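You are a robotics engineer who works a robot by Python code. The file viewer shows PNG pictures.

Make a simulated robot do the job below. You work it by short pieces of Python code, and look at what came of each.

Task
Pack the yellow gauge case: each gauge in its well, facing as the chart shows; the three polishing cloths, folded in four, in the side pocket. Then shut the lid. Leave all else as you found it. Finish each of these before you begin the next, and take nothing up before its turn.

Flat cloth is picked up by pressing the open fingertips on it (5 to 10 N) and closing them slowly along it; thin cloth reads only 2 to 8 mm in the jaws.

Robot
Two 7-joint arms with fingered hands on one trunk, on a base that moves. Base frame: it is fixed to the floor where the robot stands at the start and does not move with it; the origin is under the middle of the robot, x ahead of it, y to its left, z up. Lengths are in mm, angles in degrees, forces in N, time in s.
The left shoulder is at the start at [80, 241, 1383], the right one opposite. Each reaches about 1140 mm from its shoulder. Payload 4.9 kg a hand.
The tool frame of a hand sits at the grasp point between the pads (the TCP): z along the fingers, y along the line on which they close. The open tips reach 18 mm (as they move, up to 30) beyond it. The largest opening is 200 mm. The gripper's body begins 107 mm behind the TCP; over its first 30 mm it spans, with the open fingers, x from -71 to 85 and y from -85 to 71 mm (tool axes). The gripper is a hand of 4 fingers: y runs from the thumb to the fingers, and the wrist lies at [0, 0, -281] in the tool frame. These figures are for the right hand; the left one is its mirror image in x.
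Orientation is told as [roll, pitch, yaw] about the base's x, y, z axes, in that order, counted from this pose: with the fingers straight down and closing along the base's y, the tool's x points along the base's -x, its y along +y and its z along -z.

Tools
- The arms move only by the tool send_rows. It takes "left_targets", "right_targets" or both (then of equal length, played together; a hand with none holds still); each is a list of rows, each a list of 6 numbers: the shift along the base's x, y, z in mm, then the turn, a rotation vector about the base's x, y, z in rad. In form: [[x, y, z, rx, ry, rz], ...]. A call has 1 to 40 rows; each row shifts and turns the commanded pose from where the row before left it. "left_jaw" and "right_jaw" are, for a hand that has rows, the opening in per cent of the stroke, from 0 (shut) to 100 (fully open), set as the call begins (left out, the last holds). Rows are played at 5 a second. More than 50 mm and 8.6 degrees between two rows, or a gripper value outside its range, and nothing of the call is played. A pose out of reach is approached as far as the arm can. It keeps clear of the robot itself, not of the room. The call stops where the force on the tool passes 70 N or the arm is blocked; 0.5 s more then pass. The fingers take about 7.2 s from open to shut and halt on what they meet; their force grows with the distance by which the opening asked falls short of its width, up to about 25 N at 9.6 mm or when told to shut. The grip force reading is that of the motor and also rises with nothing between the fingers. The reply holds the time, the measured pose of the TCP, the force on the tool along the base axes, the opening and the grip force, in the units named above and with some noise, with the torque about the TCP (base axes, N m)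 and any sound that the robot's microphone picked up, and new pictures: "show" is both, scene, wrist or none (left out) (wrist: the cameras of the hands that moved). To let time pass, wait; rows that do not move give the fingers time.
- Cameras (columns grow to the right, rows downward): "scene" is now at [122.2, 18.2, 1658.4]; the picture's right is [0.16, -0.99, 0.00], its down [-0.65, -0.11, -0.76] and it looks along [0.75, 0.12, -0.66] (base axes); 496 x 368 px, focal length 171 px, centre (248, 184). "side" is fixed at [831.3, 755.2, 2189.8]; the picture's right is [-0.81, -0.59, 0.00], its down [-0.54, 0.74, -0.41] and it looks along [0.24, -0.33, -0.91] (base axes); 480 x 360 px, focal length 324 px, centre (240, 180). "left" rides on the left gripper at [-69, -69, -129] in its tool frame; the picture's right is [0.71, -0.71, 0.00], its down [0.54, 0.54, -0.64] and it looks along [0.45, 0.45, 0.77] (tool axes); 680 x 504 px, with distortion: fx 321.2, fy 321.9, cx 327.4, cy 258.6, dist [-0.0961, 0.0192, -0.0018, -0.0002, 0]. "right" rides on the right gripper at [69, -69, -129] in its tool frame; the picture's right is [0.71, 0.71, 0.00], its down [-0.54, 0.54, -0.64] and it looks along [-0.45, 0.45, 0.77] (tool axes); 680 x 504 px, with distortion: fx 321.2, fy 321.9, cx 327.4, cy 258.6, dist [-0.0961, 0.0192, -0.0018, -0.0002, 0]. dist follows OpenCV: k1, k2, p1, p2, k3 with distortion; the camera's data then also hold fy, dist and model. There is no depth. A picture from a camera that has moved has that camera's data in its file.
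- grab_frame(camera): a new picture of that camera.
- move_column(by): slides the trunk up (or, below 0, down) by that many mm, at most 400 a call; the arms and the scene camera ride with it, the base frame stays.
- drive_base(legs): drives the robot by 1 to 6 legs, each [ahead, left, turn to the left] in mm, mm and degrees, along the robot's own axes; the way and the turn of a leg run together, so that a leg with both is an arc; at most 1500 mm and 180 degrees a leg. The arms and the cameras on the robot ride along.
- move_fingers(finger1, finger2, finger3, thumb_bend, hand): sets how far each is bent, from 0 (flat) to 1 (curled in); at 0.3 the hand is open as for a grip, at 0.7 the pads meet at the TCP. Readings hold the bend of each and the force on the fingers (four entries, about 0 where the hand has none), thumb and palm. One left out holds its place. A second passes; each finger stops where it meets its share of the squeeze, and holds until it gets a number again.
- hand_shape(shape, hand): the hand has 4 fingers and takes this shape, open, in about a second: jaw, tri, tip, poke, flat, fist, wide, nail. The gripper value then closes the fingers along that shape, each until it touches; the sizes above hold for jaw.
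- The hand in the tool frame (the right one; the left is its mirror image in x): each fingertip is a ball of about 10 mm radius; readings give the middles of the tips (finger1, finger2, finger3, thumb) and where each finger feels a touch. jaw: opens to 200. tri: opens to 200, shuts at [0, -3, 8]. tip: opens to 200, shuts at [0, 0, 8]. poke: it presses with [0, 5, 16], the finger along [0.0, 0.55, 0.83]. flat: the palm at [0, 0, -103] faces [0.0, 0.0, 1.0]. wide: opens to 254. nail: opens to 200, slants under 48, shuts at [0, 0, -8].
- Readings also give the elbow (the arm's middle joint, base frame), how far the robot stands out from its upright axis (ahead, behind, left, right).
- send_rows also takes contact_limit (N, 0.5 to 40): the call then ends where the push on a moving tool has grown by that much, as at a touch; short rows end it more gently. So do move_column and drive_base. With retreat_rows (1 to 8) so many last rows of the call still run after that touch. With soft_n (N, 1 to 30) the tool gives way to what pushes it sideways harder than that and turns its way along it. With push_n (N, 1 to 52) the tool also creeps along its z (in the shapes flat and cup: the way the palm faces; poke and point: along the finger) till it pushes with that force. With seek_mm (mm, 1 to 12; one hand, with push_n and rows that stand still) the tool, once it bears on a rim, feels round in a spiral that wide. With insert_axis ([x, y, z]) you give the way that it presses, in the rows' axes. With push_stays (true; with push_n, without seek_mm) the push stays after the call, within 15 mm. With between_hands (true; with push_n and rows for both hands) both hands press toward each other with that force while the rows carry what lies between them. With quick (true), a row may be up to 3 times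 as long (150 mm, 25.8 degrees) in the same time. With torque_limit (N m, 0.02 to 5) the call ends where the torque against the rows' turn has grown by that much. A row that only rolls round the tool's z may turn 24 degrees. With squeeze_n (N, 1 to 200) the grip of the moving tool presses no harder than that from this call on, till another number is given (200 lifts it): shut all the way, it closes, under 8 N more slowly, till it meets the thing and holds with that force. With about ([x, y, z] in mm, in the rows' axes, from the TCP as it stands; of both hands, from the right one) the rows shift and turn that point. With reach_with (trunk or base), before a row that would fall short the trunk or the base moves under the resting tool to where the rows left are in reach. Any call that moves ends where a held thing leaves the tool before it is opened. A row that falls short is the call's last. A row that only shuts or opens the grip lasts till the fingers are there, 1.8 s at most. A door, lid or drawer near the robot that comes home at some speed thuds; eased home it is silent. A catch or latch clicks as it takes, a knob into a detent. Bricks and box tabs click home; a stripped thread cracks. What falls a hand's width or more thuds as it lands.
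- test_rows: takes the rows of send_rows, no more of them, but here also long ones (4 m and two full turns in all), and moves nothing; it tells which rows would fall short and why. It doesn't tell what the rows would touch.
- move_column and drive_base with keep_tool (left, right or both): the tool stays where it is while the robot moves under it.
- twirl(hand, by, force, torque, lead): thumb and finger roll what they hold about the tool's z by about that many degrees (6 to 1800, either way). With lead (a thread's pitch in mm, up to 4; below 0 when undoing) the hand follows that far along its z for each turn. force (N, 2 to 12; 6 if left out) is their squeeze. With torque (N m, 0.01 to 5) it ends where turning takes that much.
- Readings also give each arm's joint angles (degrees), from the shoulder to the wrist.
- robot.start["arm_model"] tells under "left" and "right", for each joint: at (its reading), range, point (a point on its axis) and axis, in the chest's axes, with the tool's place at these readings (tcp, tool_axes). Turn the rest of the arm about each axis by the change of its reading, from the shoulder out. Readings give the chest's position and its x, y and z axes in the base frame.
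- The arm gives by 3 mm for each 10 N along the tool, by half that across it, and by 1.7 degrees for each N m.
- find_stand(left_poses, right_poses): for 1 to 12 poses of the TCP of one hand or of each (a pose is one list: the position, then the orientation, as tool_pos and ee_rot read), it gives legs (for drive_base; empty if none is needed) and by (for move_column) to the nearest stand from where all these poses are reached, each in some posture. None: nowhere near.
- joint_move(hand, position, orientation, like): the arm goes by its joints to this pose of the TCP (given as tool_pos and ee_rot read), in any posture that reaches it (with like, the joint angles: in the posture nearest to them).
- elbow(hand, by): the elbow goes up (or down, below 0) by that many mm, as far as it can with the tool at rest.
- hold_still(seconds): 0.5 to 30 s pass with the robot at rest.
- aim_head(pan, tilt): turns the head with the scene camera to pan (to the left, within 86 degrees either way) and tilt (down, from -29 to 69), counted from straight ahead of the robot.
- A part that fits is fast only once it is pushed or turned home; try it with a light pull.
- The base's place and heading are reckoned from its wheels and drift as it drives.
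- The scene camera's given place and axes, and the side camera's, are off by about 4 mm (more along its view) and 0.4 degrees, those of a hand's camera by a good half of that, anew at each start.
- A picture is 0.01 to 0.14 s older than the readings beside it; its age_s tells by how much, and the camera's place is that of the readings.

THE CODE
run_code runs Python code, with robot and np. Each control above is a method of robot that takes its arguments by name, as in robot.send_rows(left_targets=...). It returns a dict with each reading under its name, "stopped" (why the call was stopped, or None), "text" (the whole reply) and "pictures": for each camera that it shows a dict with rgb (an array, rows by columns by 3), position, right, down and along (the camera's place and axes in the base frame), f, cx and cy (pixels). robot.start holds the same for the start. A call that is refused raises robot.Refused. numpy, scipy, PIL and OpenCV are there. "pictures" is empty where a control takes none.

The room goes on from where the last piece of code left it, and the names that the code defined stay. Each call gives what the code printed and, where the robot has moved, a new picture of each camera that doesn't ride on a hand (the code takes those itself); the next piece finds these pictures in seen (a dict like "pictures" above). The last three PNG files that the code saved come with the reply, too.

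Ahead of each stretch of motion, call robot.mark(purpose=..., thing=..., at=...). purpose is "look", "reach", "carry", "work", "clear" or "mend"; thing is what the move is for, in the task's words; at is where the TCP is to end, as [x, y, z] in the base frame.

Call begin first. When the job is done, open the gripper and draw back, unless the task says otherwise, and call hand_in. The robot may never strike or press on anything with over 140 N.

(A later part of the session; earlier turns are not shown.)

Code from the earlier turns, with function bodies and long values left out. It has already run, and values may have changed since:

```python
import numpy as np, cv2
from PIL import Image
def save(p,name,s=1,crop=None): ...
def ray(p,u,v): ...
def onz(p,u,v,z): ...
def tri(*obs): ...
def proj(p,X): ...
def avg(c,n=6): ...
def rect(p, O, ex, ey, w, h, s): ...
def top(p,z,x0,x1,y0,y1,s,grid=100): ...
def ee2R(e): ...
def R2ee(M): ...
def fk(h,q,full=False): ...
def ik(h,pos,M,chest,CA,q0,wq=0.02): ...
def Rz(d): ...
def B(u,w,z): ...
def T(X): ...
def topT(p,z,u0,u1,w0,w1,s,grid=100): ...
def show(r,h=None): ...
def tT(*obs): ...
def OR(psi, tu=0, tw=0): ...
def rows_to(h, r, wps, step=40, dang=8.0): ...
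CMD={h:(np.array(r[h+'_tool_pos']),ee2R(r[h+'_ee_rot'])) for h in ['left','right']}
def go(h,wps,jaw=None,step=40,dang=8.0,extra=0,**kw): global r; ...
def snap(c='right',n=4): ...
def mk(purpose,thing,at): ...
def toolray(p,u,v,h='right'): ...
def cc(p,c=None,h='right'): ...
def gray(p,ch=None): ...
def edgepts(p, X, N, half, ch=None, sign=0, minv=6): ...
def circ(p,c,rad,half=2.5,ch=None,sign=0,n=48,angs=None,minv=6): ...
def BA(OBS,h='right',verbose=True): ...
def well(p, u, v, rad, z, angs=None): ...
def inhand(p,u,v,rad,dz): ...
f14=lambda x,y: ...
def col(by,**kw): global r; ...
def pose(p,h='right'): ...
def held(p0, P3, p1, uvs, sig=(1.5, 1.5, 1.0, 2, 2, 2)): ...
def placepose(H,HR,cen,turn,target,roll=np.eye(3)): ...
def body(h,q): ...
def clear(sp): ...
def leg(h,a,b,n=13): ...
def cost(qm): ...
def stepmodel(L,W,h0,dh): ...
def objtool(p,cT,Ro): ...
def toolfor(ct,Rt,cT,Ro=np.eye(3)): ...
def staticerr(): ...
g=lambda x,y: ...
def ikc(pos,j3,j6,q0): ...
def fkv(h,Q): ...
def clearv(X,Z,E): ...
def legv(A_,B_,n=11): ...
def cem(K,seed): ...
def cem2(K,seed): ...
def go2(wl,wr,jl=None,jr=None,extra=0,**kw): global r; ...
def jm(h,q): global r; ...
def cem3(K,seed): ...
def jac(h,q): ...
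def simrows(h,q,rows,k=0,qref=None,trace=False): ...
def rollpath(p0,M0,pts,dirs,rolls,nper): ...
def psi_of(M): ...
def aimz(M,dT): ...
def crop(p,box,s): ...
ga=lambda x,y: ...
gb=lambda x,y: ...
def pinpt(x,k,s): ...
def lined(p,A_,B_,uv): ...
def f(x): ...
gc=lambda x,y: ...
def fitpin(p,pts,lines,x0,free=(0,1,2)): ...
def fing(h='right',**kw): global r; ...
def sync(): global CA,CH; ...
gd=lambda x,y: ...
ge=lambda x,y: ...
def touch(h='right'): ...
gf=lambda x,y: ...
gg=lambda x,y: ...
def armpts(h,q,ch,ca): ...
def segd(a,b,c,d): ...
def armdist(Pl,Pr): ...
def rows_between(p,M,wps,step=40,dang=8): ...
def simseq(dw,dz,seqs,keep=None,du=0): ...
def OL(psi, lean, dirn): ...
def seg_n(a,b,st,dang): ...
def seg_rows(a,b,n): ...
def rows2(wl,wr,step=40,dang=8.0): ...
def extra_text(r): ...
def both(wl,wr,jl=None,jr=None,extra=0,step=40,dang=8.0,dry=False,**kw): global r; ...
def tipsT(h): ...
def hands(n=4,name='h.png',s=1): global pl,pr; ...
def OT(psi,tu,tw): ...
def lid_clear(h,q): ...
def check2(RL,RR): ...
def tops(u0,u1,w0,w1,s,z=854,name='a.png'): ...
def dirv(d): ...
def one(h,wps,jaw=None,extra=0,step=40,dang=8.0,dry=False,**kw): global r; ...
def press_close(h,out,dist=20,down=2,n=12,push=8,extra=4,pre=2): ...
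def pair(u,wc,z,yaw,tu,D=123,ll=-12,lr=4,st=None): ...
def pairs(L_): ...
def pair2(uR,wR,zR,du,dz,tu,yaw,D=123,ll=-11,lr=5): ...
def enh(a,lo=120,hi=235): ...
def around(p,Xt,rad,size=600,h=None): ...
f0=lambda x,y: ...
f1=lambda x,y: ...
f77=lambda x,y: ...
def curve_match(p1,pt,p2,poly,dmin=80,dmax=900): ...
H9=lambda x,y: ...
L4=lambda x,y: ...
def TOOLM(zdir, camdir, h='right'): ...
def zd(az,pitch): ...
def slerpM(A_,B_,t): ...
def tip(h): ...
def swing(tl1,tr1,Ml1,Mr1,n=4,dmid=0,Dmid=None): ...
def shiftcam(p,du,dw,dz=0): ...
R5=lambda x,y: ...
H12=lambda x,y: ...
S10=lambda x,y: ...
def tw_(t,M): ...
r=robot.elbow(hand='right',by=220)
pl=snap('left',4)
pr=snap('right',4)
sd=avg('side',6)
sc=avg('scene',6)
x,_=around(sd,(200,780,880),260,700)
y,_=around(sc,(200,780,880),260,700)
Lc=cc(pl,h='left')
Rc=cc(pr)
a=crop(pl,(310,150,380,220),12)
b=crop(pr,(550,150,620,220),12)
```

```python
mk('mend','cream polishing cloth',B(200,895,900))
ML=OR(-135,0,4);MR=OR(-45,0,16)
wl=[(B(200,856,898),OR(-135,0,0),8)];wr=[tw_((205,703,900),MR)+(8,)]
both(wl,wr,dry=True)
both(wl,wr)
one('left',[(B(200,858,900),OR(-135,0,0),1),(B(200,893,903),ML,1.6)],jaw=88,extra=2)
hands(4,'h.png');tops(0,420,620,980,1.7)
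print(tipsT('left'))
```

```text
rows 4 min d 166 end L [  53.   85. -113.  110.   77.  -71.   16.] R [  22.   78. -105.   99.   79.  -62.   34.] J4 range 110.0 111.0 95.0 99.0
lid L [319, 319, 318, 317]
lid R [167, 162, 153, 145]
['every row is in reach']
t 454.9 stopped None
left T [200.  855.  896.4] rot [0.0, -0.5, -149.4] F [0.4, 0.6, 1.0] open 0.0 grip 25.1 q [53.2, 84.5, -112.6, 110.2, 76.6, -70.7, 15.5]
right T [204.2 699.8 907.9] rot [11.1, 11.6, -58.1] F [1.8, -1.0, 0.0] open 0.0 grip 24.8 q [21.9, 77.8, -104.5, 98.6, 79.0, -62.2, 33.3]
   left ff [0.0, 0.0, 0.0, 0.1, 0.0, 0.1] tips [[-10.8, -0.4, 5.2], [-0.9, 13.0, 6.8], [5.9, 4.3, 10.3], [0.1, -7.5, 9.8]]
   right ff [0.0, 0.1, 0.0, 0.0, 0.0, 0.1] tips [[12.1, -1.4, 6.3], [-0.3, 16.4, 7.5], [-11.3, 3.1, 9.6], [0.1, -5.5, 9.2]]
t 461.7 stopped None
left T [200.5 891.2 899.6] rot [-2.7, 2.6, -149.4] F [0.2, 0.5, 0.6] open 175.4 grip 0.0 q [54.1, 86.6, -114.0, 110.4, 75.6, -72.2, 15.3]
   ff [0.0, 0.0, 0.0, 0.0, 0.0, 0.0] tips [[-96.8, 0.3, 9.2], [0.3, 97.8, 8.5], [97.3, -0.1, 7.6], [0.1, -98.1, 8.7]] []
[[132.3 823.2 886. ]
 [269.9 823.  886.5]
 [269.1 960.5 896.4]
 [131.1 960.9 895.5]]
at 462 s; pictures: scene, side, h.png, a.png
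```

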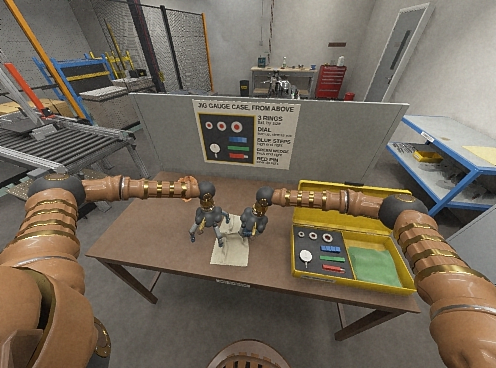

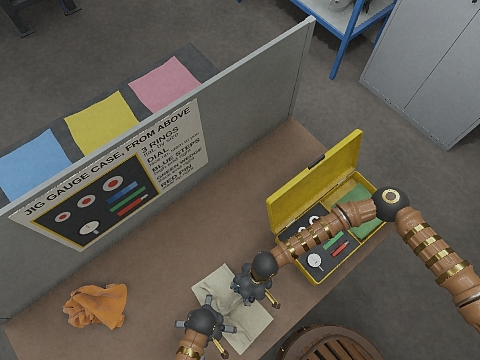

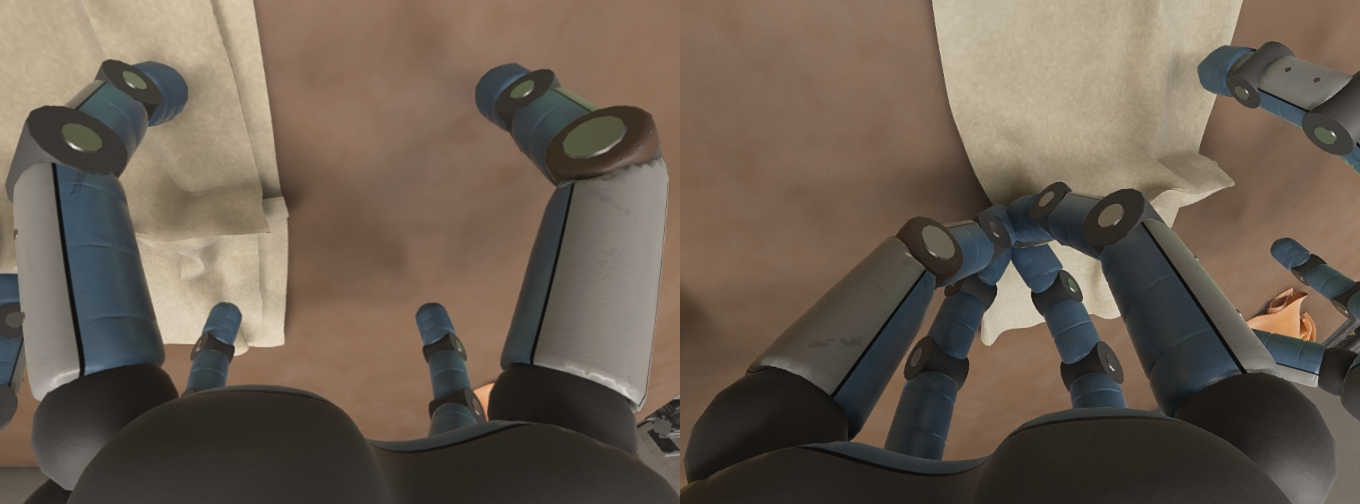

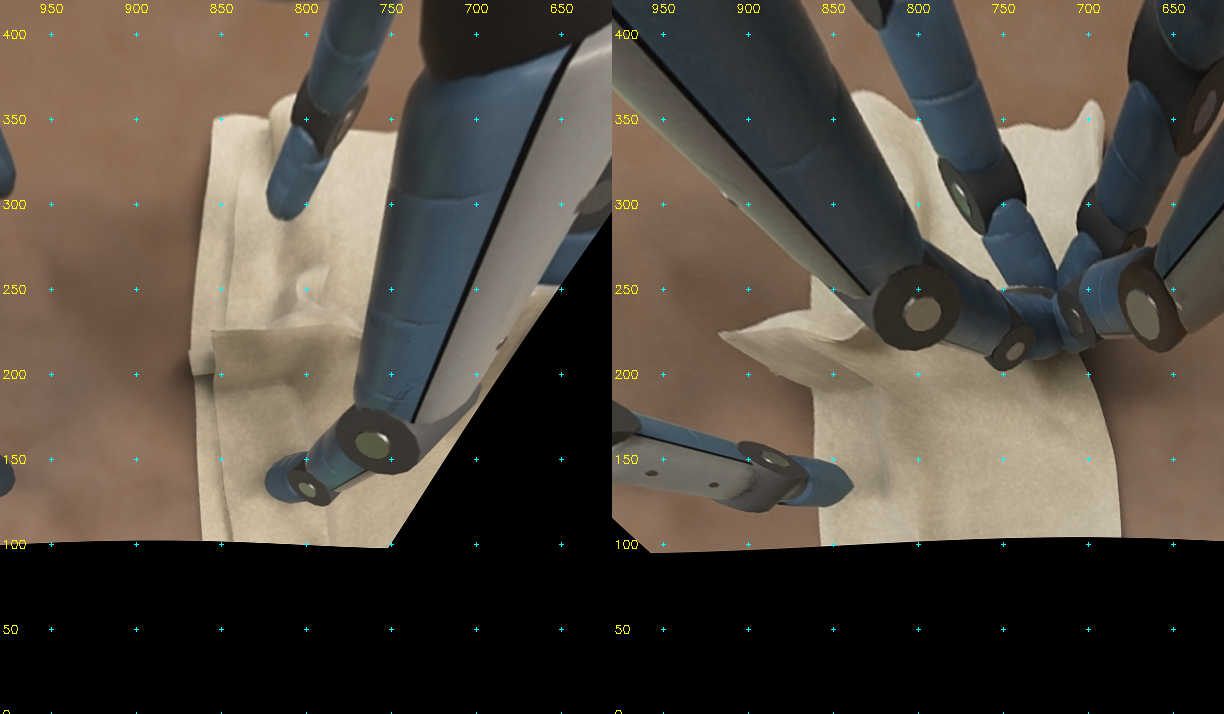

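```python
mk('mend','cream polishing cloth',B(200,850,873))
one('left',[(B(200,892,879),ML,8)])
one('left',[CMD['left']],extra=2,push_n=9)
print(tipsT('left'))
p,M=CMD['left'];n=14
one('left',[(p+dirv(-90)*42+[0,0,-4.5],M,np.hypot(42,4.5)/n+1e-3)],jaw=0,extra=4,push_n=9)
print(tipsT('left'))
hands(4,'h.png')
```

```text
t 462.9 stopped None
left T [200.5 890.3 876.3] rot [-2.7, 2.6, -149.4] F [0.3, 0.6, -1.0] open 175.4 grip 0.1 q [53.7, 84.6, -115.4, 108.8, 73.6, -71.3, 15.2]
   ff [0.1, 0.0, 0.0, 0.1, 0.1, 0.1] tips [[-96.8, 0.3, 9.2], [0.3, 97.8, 8.5], [97.3, -0.1, 7.6], [0.1, -98.1, 8.7]] []
t 463.9 stopped None
left T [200.9 890.6 872.9] rot [-2.1, 2.0, -149.4] F [-0.1, 1.1, 6.1] open 175.4 grip 0.1 q [54.1, 84.1, -115.3, 108.4, 73.7, -70.7, 14.2]
   ff [0.1, 0.1, 0.0, 0.0, 0.0, 0.0] tips [[-97.8, 0.4, 8.5], [0.3, 97.8, 8.5], [97.3, -0.1, 7.6], [0.1, -98.1, 8.7]] []
[[132.1 821.6 861. ]
 [270.3 822.2 860.8]
 [269.6 959.8 868.7]
 [131.6 960.3 867.8]]
t 468.0 stopped None
left T [201.1 848.  872.4] rot [-2.2, 2.3, -149.4] F [0.9, -0.3, 7.9] open 75.8 grip 0.1 q [50.1, 82.6, -114.3, 108.5, 72.6, -72.5, 18.7]
   ff [0.1, 0.1, 0.0, 0.0, 0.1, 0.0] tips [[-46.0, -0.3, 7.8], [-0.2, 51.3, 7.8], [44.6, 0.4, 8.5], [-0.6, -47.6, 7.8]] []
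[[168.4 816.1 862.8]
 [237.3 812.1 862.6]
 [232.9 879.7 865.7]
 [167.  881.6 866.4]]
at 471 s; pictures: scene, side, h.png
```

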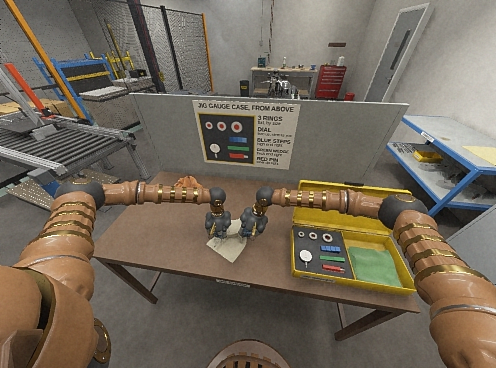

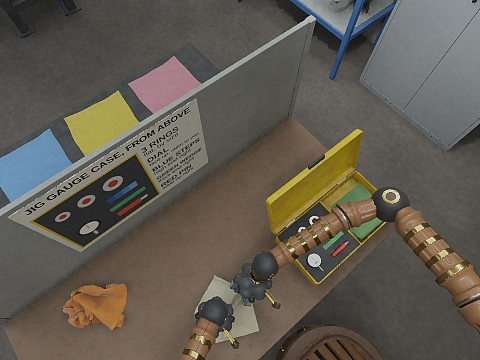

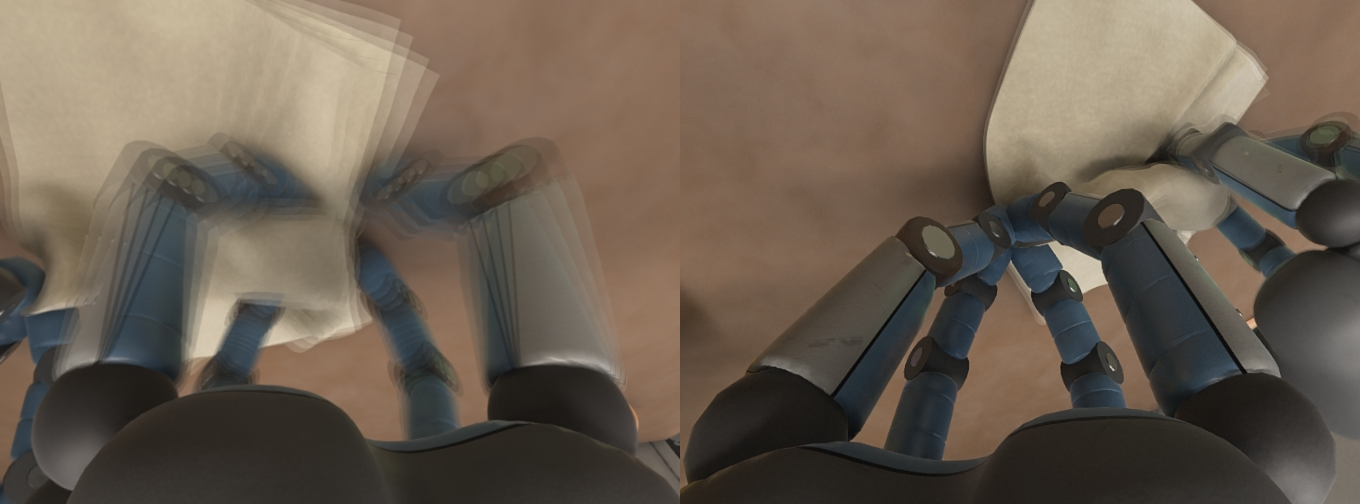

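```python
r=robot.hold_still(seconds=1.0);show(r);print(r['left_fingertips'],r['left_finger forces'],tipsT('left'))
hands(4,'h.png');tops(0,420,620,980,1.7)
```

```text
t 472.4 stopped None
left T [201.7 849.9 871.8] rot [-2.8, 2.9, -149.4] F [0.8, 0.2, 7.6] open 2.9 grip 25.1 q [49.6, 82.8, -114.5, 108.4, 72.4, -73.0, 19.1]
right T [203.9 700.2 907.8] rot [11.0, 11.5, -58.2] F [3.5, -1.5, -1.0] open 0.0 grip 24.7 q [21.8, 77.8, -104.5, 98.5, 79.0, -62.2, 33.2]
[[-12.0, -1.1, 8.0], [-1.0, 19.5, 7.6], [7.2, 1.2, 9.7], [-0.6, -9.0, 7.4]] [0.0, 0.0, 0.1, 0.0, 0.1, 0.0] [[192.4 842.7 863.3]
 [214.8 835.9 863.2]
 [207.6 854.8 862.4]
 [194.9 856.3 864.8]]
at 472 s; pictures: scene, side, h.png, a.png
```

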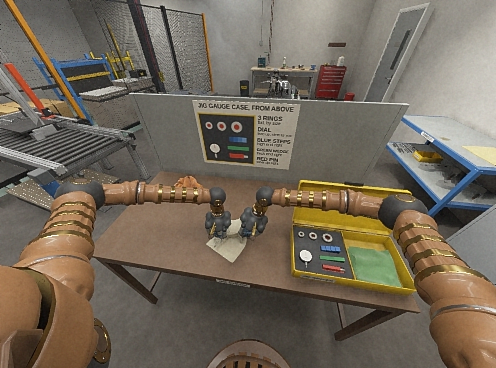

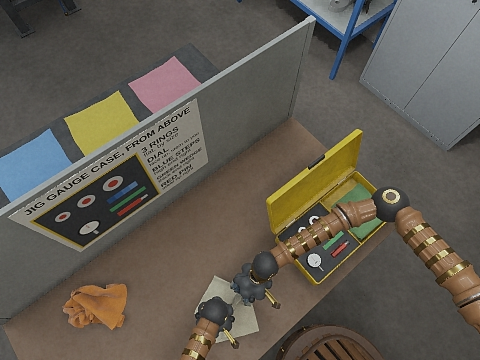

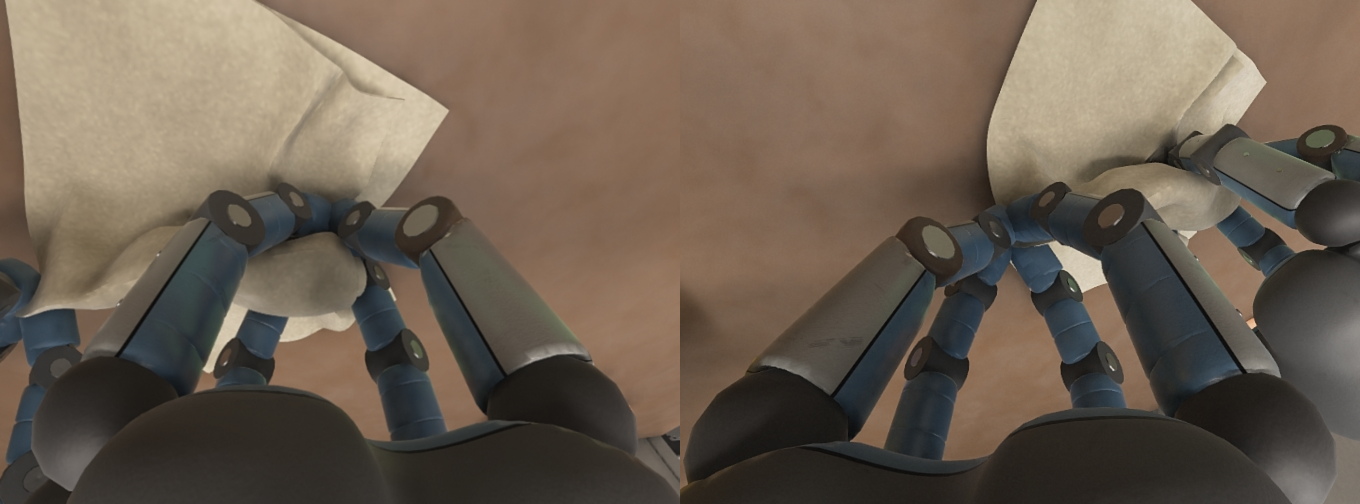

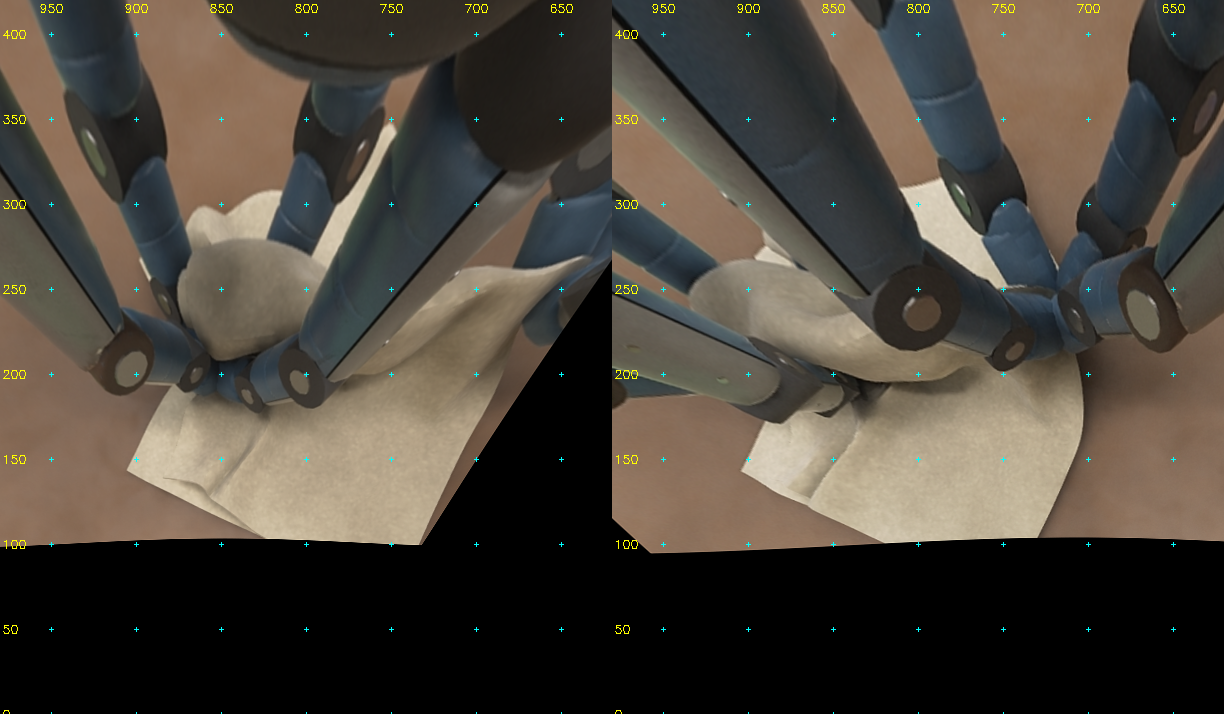

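```python
mk('mend','cream polishing cloth',B(202,846,905))
ML=OR(-135,0,-3);MR=OR(-45,0,11)
wl=[(B(202,850,878),OR(-135,0,0),2),(B(202,852,884),ML,1)]
wr=[tw_((205,705,908),OR(-45,0,15))+(4,),tw_((205,708,945),MR)+(5,)]
both(wl,wr,dry=True)
both(wl,wr,jl=36,extra=3)
hands(4,'h.png');tops(0,420,620,980,1.7)
print(tipsT('left'))
```

```text
Traceback (most recent call last):
  File "code205", line 5, in <module>
    both(wl,wr,dry=True)
    ~~~~^^^^^^^^^^^^^^^^
  File "code115", line 27, in both
    assert len(RL)<=40,len(RL)
           ^^^^^^^^^^^
AssertionError: 43
at 472 s; pictures: none, as the robot has not moved
```

```python
wl=[(B(202,850,878),OR(-135,0,0),4),(B(202,852,884),ML,5)]
wr=[tw_((205,705,908),OR(-45,0,15))+(4,),tw_((205,708,945),MR)+(5,)]
both(wl,wr,dry=True)
both(wl,wr,jl=36,extra=3)
hands(4,'h.png');tops(0,420,620,980,1.7)
print(tipsT('left'))
```

```text
rows 11 min d 170 end L [  55.   82. -112.  109.   76.  -69.   13.] R [  18.   82. -102.   99.   83.  -68.   36.] J4 range 109.0 109.0 99.0 99.0
lid L [307, 309, 311, 312, 312, 313, 314, 314, 315, 316, 316]
lid R [147, 149, 151, 153, 155, 158, 160, 162, 164, 166, 168]
['every row is in reach']
t 475.2 stopped None
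left T [202.5 852.6 883.9] rot [1.8, -2.0, -149.5] F [-0.2, -0.1, -0.6] open 73.0 grip 0.0 q [54.3, 82.0, -112.2, 109.0, 75.9, -69.8, 13.4]
right T [204.8 705.3 952.6] rot [7.8, 8.0, -58.8] F [1.9, -0.5, -2.3] open 0.0 grip 25.2 q [18.6, 82.9, -102.8, 99.2, 82.4, -67.5, 36.5]
   left ff [0.0, 0.1, 0.1, 0.0, 0.0, 0.0] tips [[-46.6, 0.1, 7.8], [0.2, 45.6, 7.6], [45.3, 0.0, 7.9], [0.0, -45.2, 8.1]]
   right ff [0.0, 0.0, 0.0, 0.0, 0.0, 0.1] tips [[12.1, -1.4, 6.3], [-0.3, 16.4, 7.5], [-11.3, 3.1, 9.6], [0.1, -5.5, 9.2]]
[[169.6 819.2 877.7]
 [234.9 820.1 877.7]
 [234.6 884.1 874.4]
 [170.6 884.1 874.4]]
at 475 s; pictures: scene, side, h.png, a.png
```

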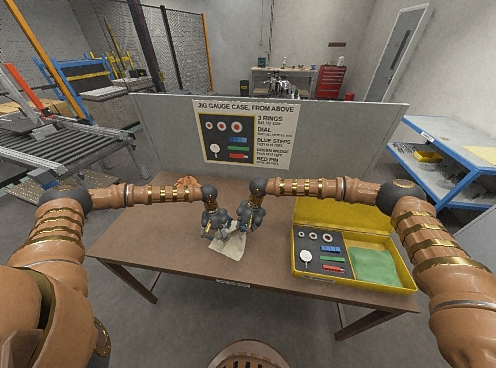

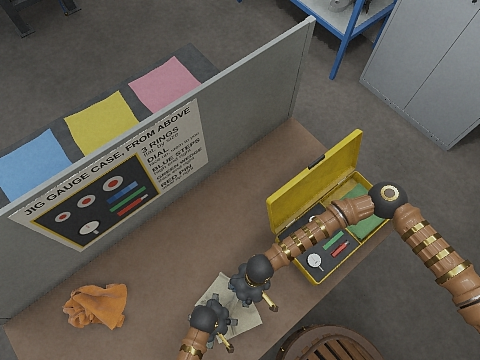

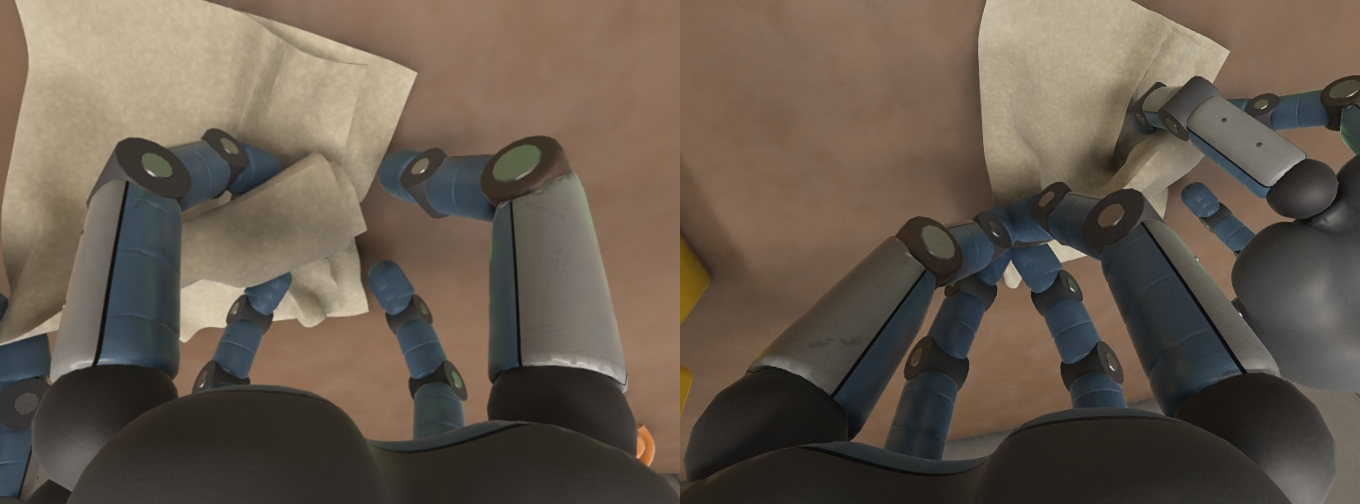

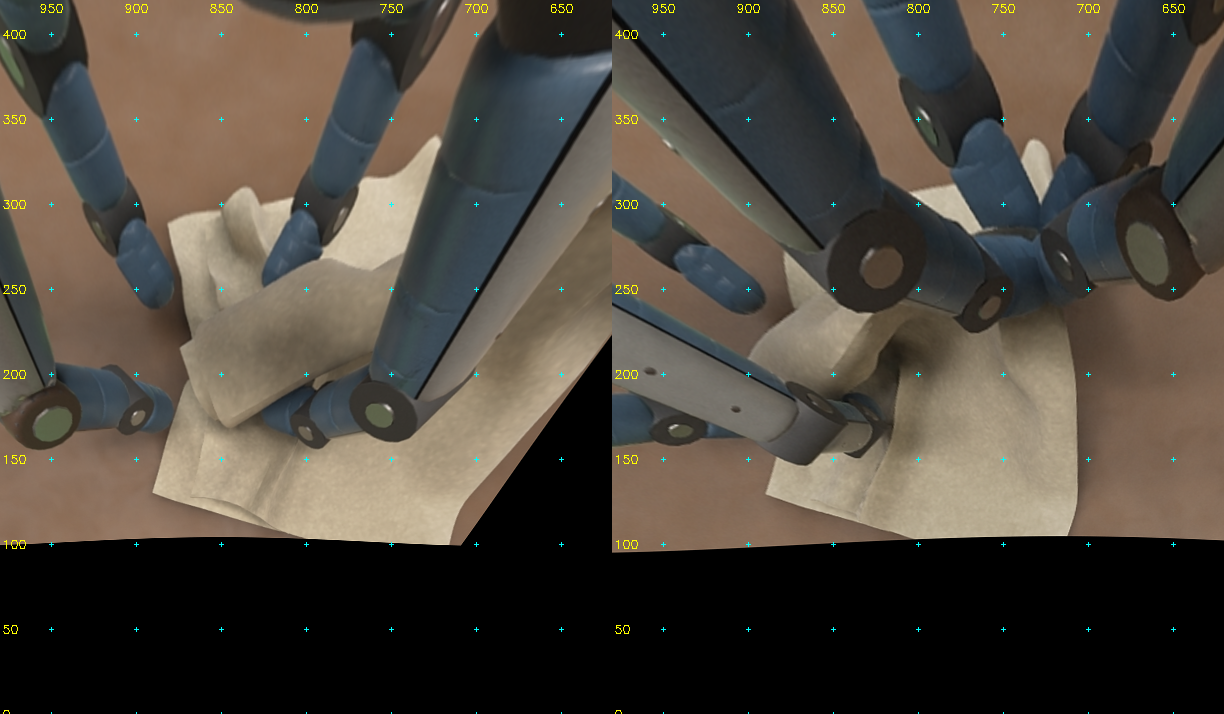

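```python
hands(6,'h.png')
a=crop(pl,(150,90,400,340),4);b=crop(pr,(370,50,620,300),4)
Image.fromarray(enh(np.hstack([a,b]),40,215)).save('a.png')
Lc=cc(pl,h='left');Rc=cc(pr);print(T(Lc['position']),T(Rc['position']))
sd=avg('side',6);sc=avg('scene',6)
x,_=around(sd,(200,790,880),200,700);y,_=around(sc,(200,790,880),200,700)
Image.fromarray(np.hstack([x,y])).save('b.png')
for uv in [(320,152),(358,200),(366,230),(332,160),(250,195),(240,285)]:
    print(uv,[T(onz(Lc,*uv,z)).round() for z in (870,885,900,915,930)])
```

```text
[ 105.61121379  858.12398377 1012.8       ] [ 107.41807718  679.71918158 1078.81113414]
(320, 152) [array([162., 848., 870.]), array([156., 849., 885.]), array([150., 850., 900.]), array([144., 851., 915.]), array([138., 852., 930.])]
(358, 200) [array([186., 867., 870.]), array([178., 866., 885.]), array([169., 865., 900.]), array([161., 864., 915.]), array([152., 863., 930.])]
(366, 230) [array([204., 872., 870.]), array([194., 871., 885.]), array([184., 869., 900.]), array([173., 868., 915.]), array([163., 866., 930.])]
(332, 160) [array([166., 854., 870.]), array([159., 854., 885.]), array([153., 855., 900.]), array([147., 855., 915.]), array([140., 856., 930.])]
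(250, 195) [array([185., 812., 870.]), array([176., 817., 885.]), array([168., 822., 900.]), array([160., 827., 915.]), array([151., 831., 930.])]
(240, 285) [array([249., 796., 870.]), array([234., 802., 885.]), array([219., 809., 900.]), array([204., 815., 915.]), array([189., 822., 930.])]
at 475 s; pictures: h.png, a.png, b.png
```

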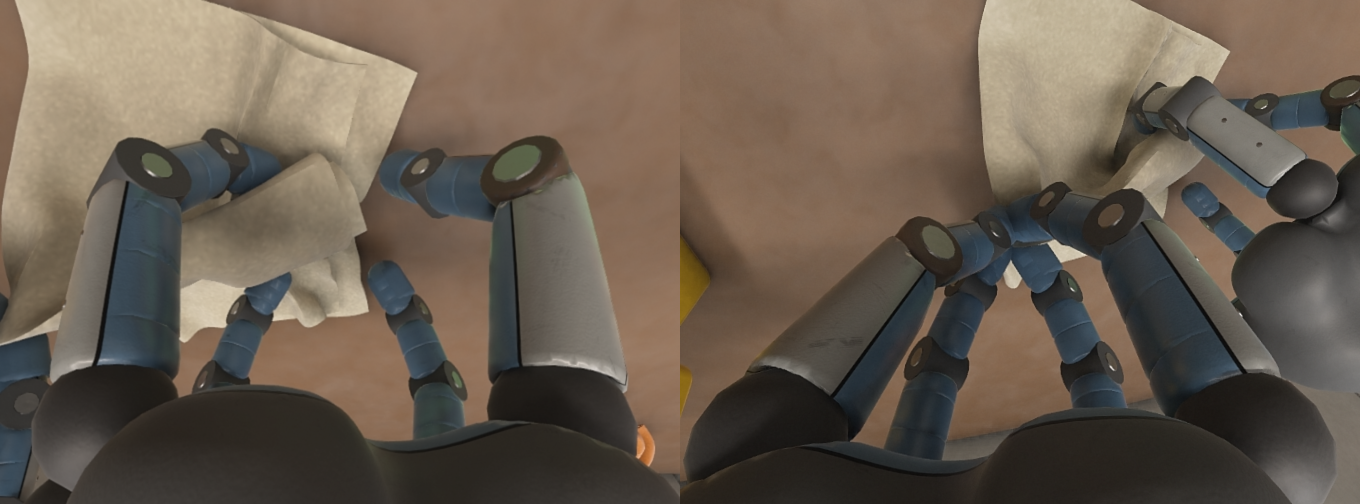

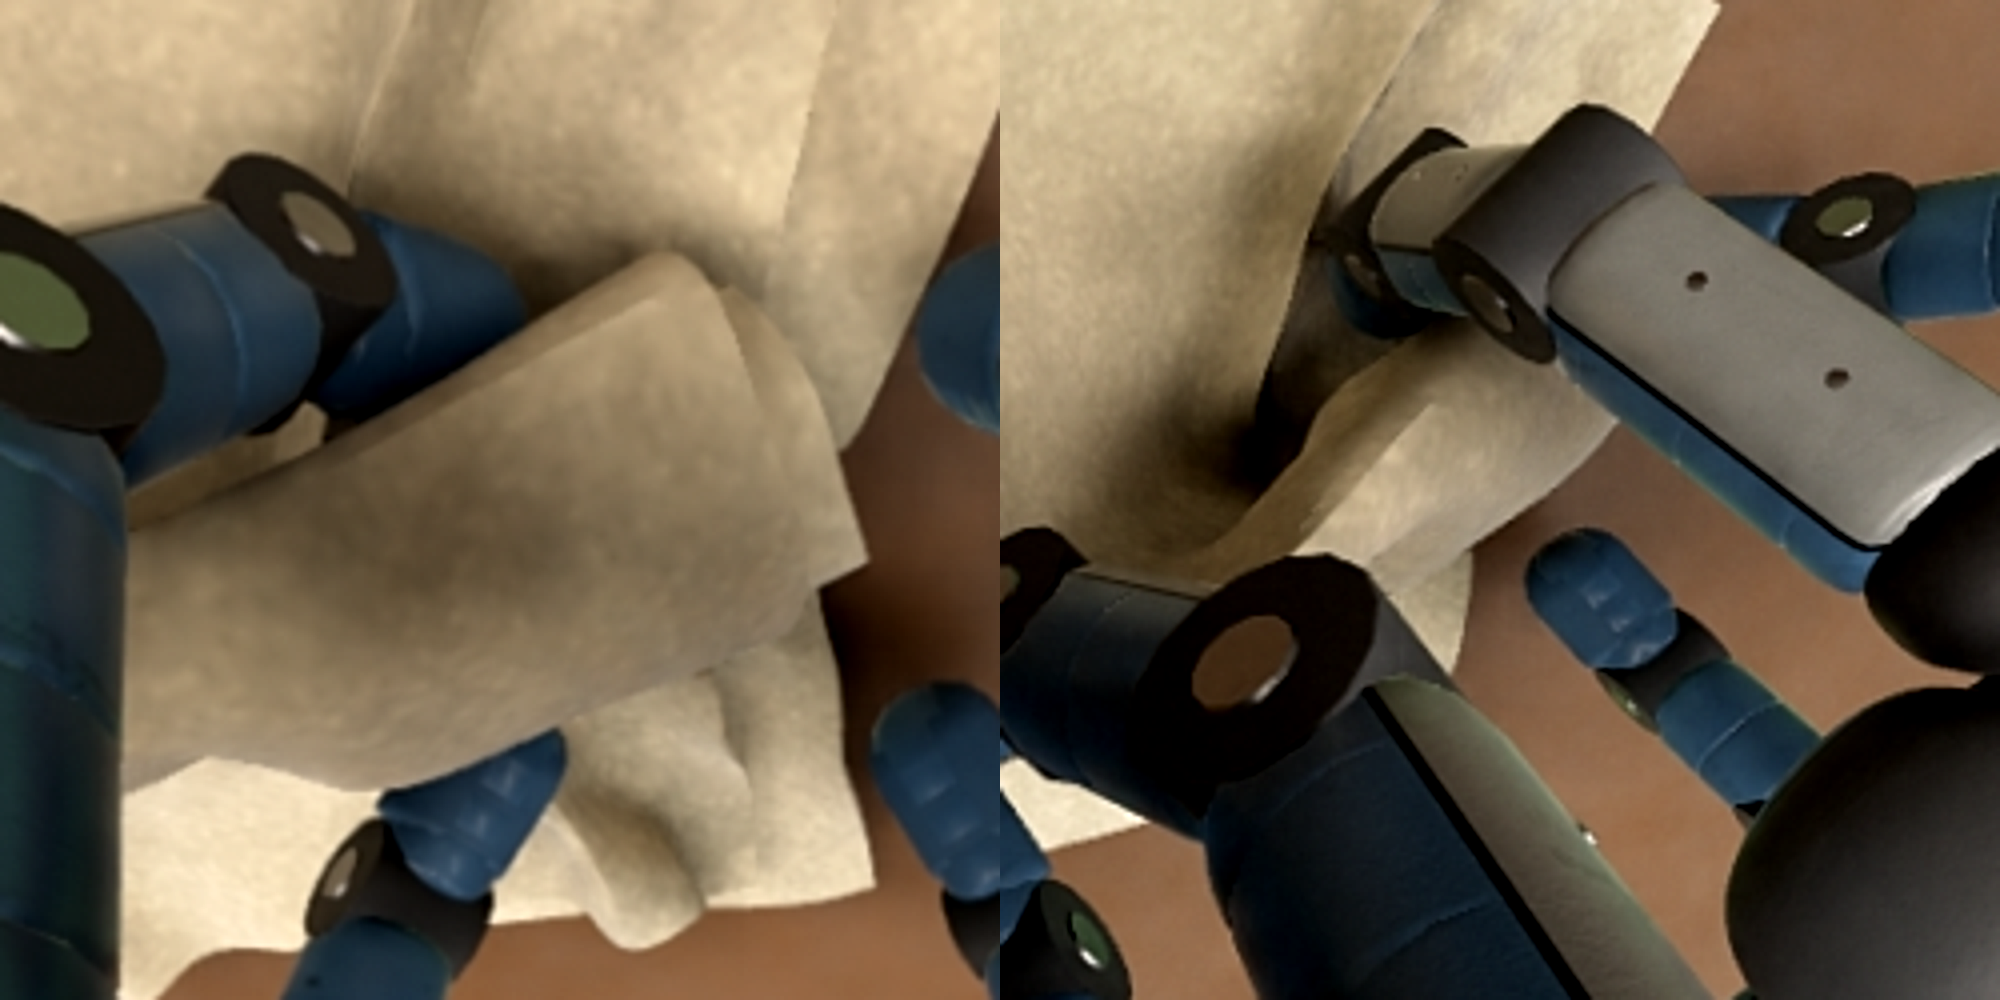

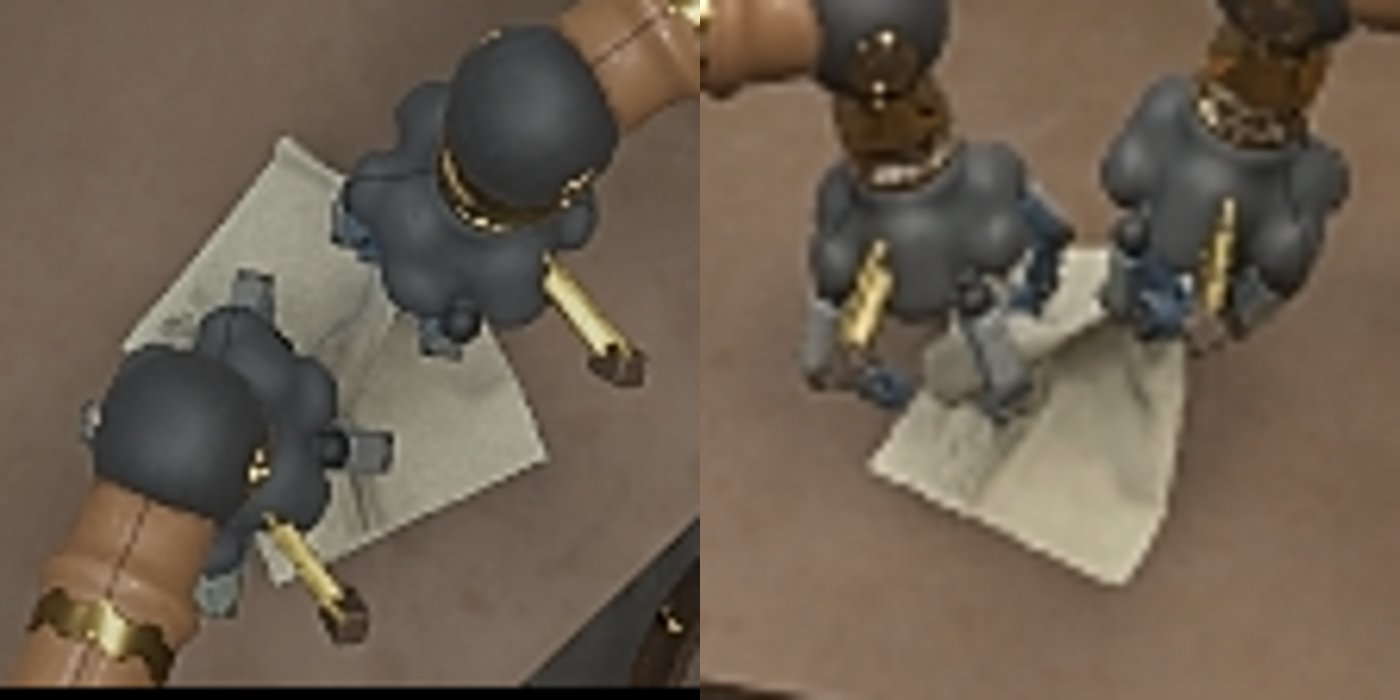

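```python
mk('mend','cream polishing cloth',B(198,844,901))
ML=OR(-135,0,-3)
one('left',[(B(195,851,898),ML,6)])
one('left',[(B(198,844,901),ML,0.7)],jaw=0,extra=4)
hands(4,'h.png');print(tipsT('left'))
```

```text
t 476.1 stopped None
left T [195.2 851.7 898.2] rot [1.8, -1.9, -149.5] F [-0.6, 0.0, -0.3] open 73.0 grip 0.0 q [55.1, 82.9, -111.4, 111.2, 76.3, -70.7, 14.4]
   ff [0.0, 0.1, 0.0, 0.1, 0.0, 0.1] tips [[-46.6, 0.1, 7.8], [0.2, 45.6, 7.6], [45.3, 0.0, 7.9], [0.0, -45.2, 8.1]] []
t 482.5 stopped None
left T [197.9 845.3 900.7] rot [1.8, -2.0, -149.5] F [-0.4, 1.1, 0.9] open 2.6 grip 24.7 q [54.3, 82.8, -110.9, 110.9, 76.5, -71.1, 14.8]
   ff [0.0, 0.1, 0.0, 0.0, 0.0, 0.0] tips [[-13.6, 0.4, 9.2], [2.6, 13.4, 9.5], [13.7, -0.1, 9.2], [0.6, -9.9, 8.8]] []
[[188.5 835.  892. ]
 [209.2 837.2 891.5]
 [207.5 854.6 891. ]
 [191.3 852.3 891.6]]
at 483 s; pictures: scene, side, h.png
```

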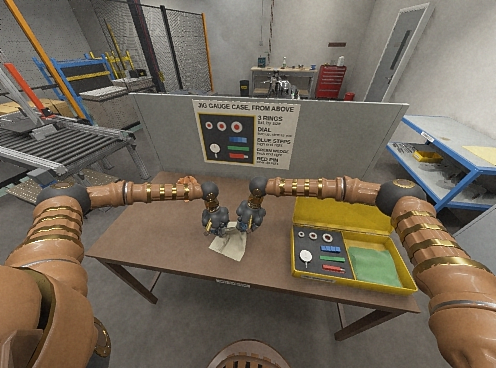

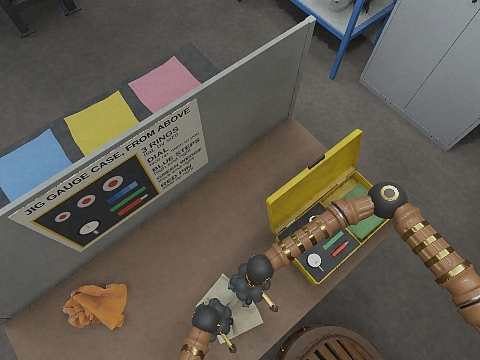

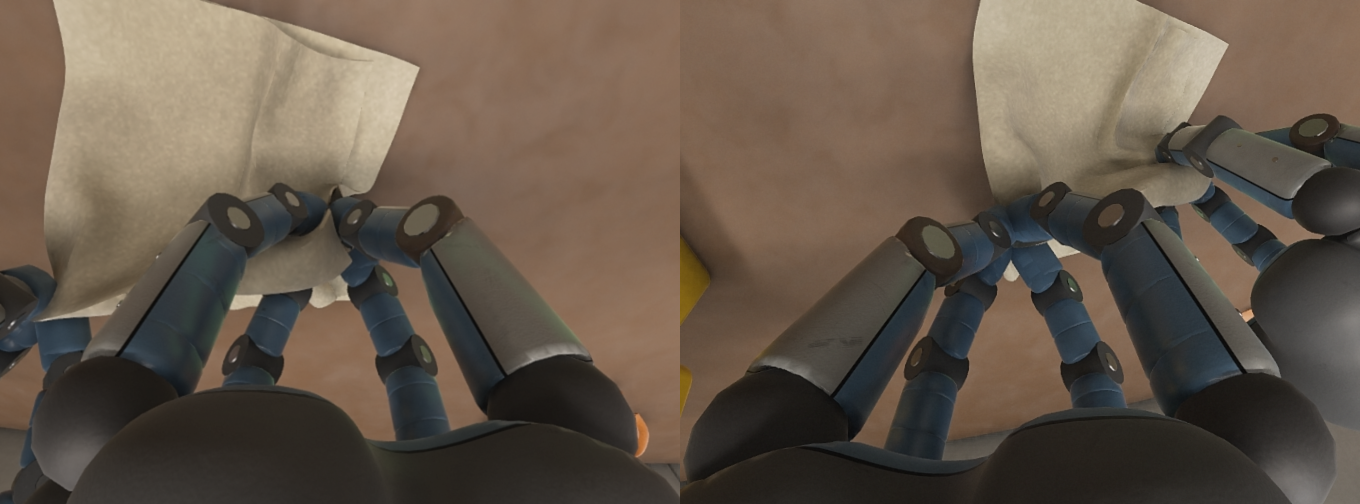

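```python
mk('carry','cream polishing cloth',B(205,770,1085))
wl=[(B(200,847,938),OR(-135,0,-5),10),(B(203,842,1000),OR(-135,0,-6),16),(B(205,835,1072),OR(-135,0,-8),20)]
wr=[(B(205,704,958),OR(-45,0,8)),(B(204,698,1018),OR(-45,0,6)),(B(205,691,1090),OR(-45,0,4))]
both(wl,wr,dry=True)
both(wl,wr,extra=2)
hands(4,'h.png')
sd=avg('side',4);sc=avg('scene',4)
x,_=around(sd,(200,770,980),260,700);y,_=around(sc,(200,770,980),260,700)
Image.fromarray(np.hstack([x,y])).save('b.png')
```

```text
rows 12 min d 166 end L [ 58.  92. -96. 116.  94. -78.  12.] R [ 17.  94. -95. 101.  93. -80.  38.] J4 range 111.0 116.0 98.0 101.0
lid L [312, 313, 315, 316, 317, 317, 317, 318, 319, 319, 319, 320]
lid R [169, 170, 170, 170, 172, 173, 175, 177, 179, 180, 182, 184]
['every row is in reach']
t 486.3 stopped None
left T [ 204.4  835.4 1071. ] rot [5.6, -5.5, -149.8] F [0.0, 0.9, -0.5] open 2.6 grip 25.2 q [58.0, 93.0, -96.3, 116.1, 93.8, -76.3, 12.3]
right T [ 204.6  690.1 1088.5] rot [2.5, 3.3, -59.5] F [1.5, -0.4, 0.2] open 0.0 grip 25.4 q [17.3, 93.8, -95.0, 100.9, 93.6, -80.2, 38.1]
   left ff [0.1, 0.0, 0.0, 0.0, 0.0, 0.0] tips [[-13.6, 0.4, 9.2], [2.6, 13.4, 9.5], [13.7, -0.1, 9.2], [0.6, -9.9, 8.8]]
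   right ff [0.0, 0.1, 0.0, 0.0, 0.0, 0.0] tips [[11.8, -2.3, 6.3], [0.1, 14.9, 7.5], [-11.3, 3.1, 9.6], [0.1, -5.5, 9.2]]
at 487 s; pictures: scene, side, h.png, b.png
```

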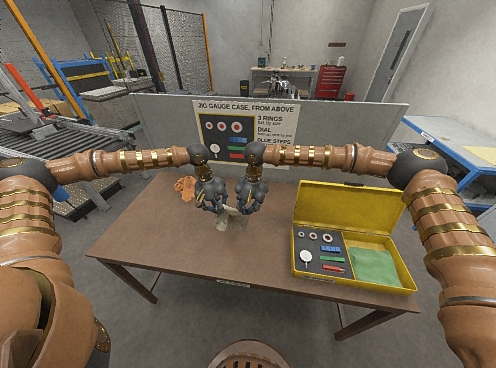

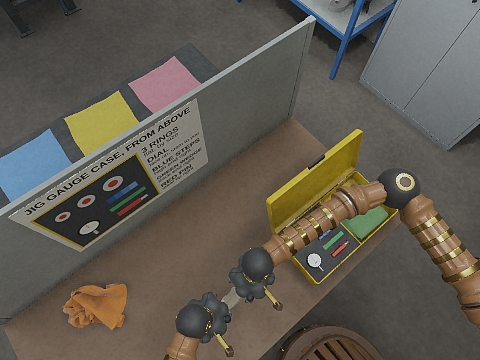

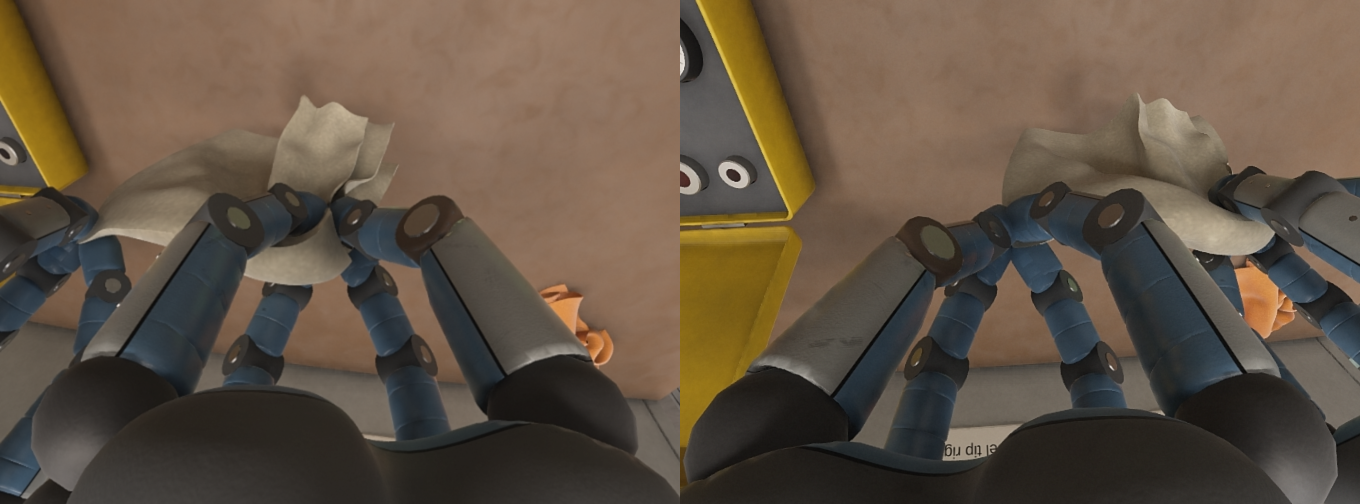

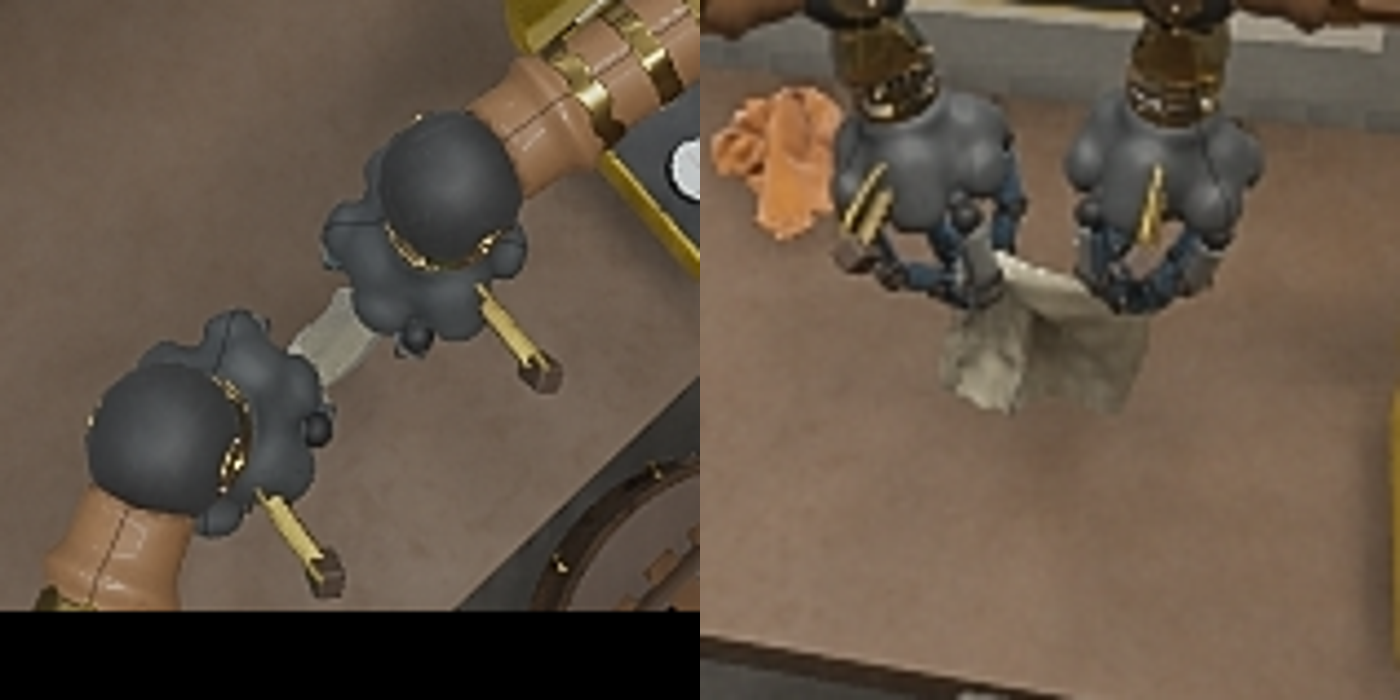

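```python
hands(6,'h.png')
a=crop(pl,(170,70,430,300),4);b=crop(pr,(310,70,570,300),4)
Image.fromarray(enh(np.hstack([a,b]),40,215)).save('a.png')
Lc=cc(pl,h='left');Rc=cc(pr);print(T(Lc['position']),T(Rc['position']))
sc=avg('scene',12)
y,_=around(sc,(200,770,980),130,900);Image.fromarray(enh(y,40,215)).save('b.png')
```

```text
[ 106.7826739   853.15934066 1198.4       ] [ 107.84030405  680.77924928 1217.50681787]
at 487 s; pictures: h.png, b.png
```

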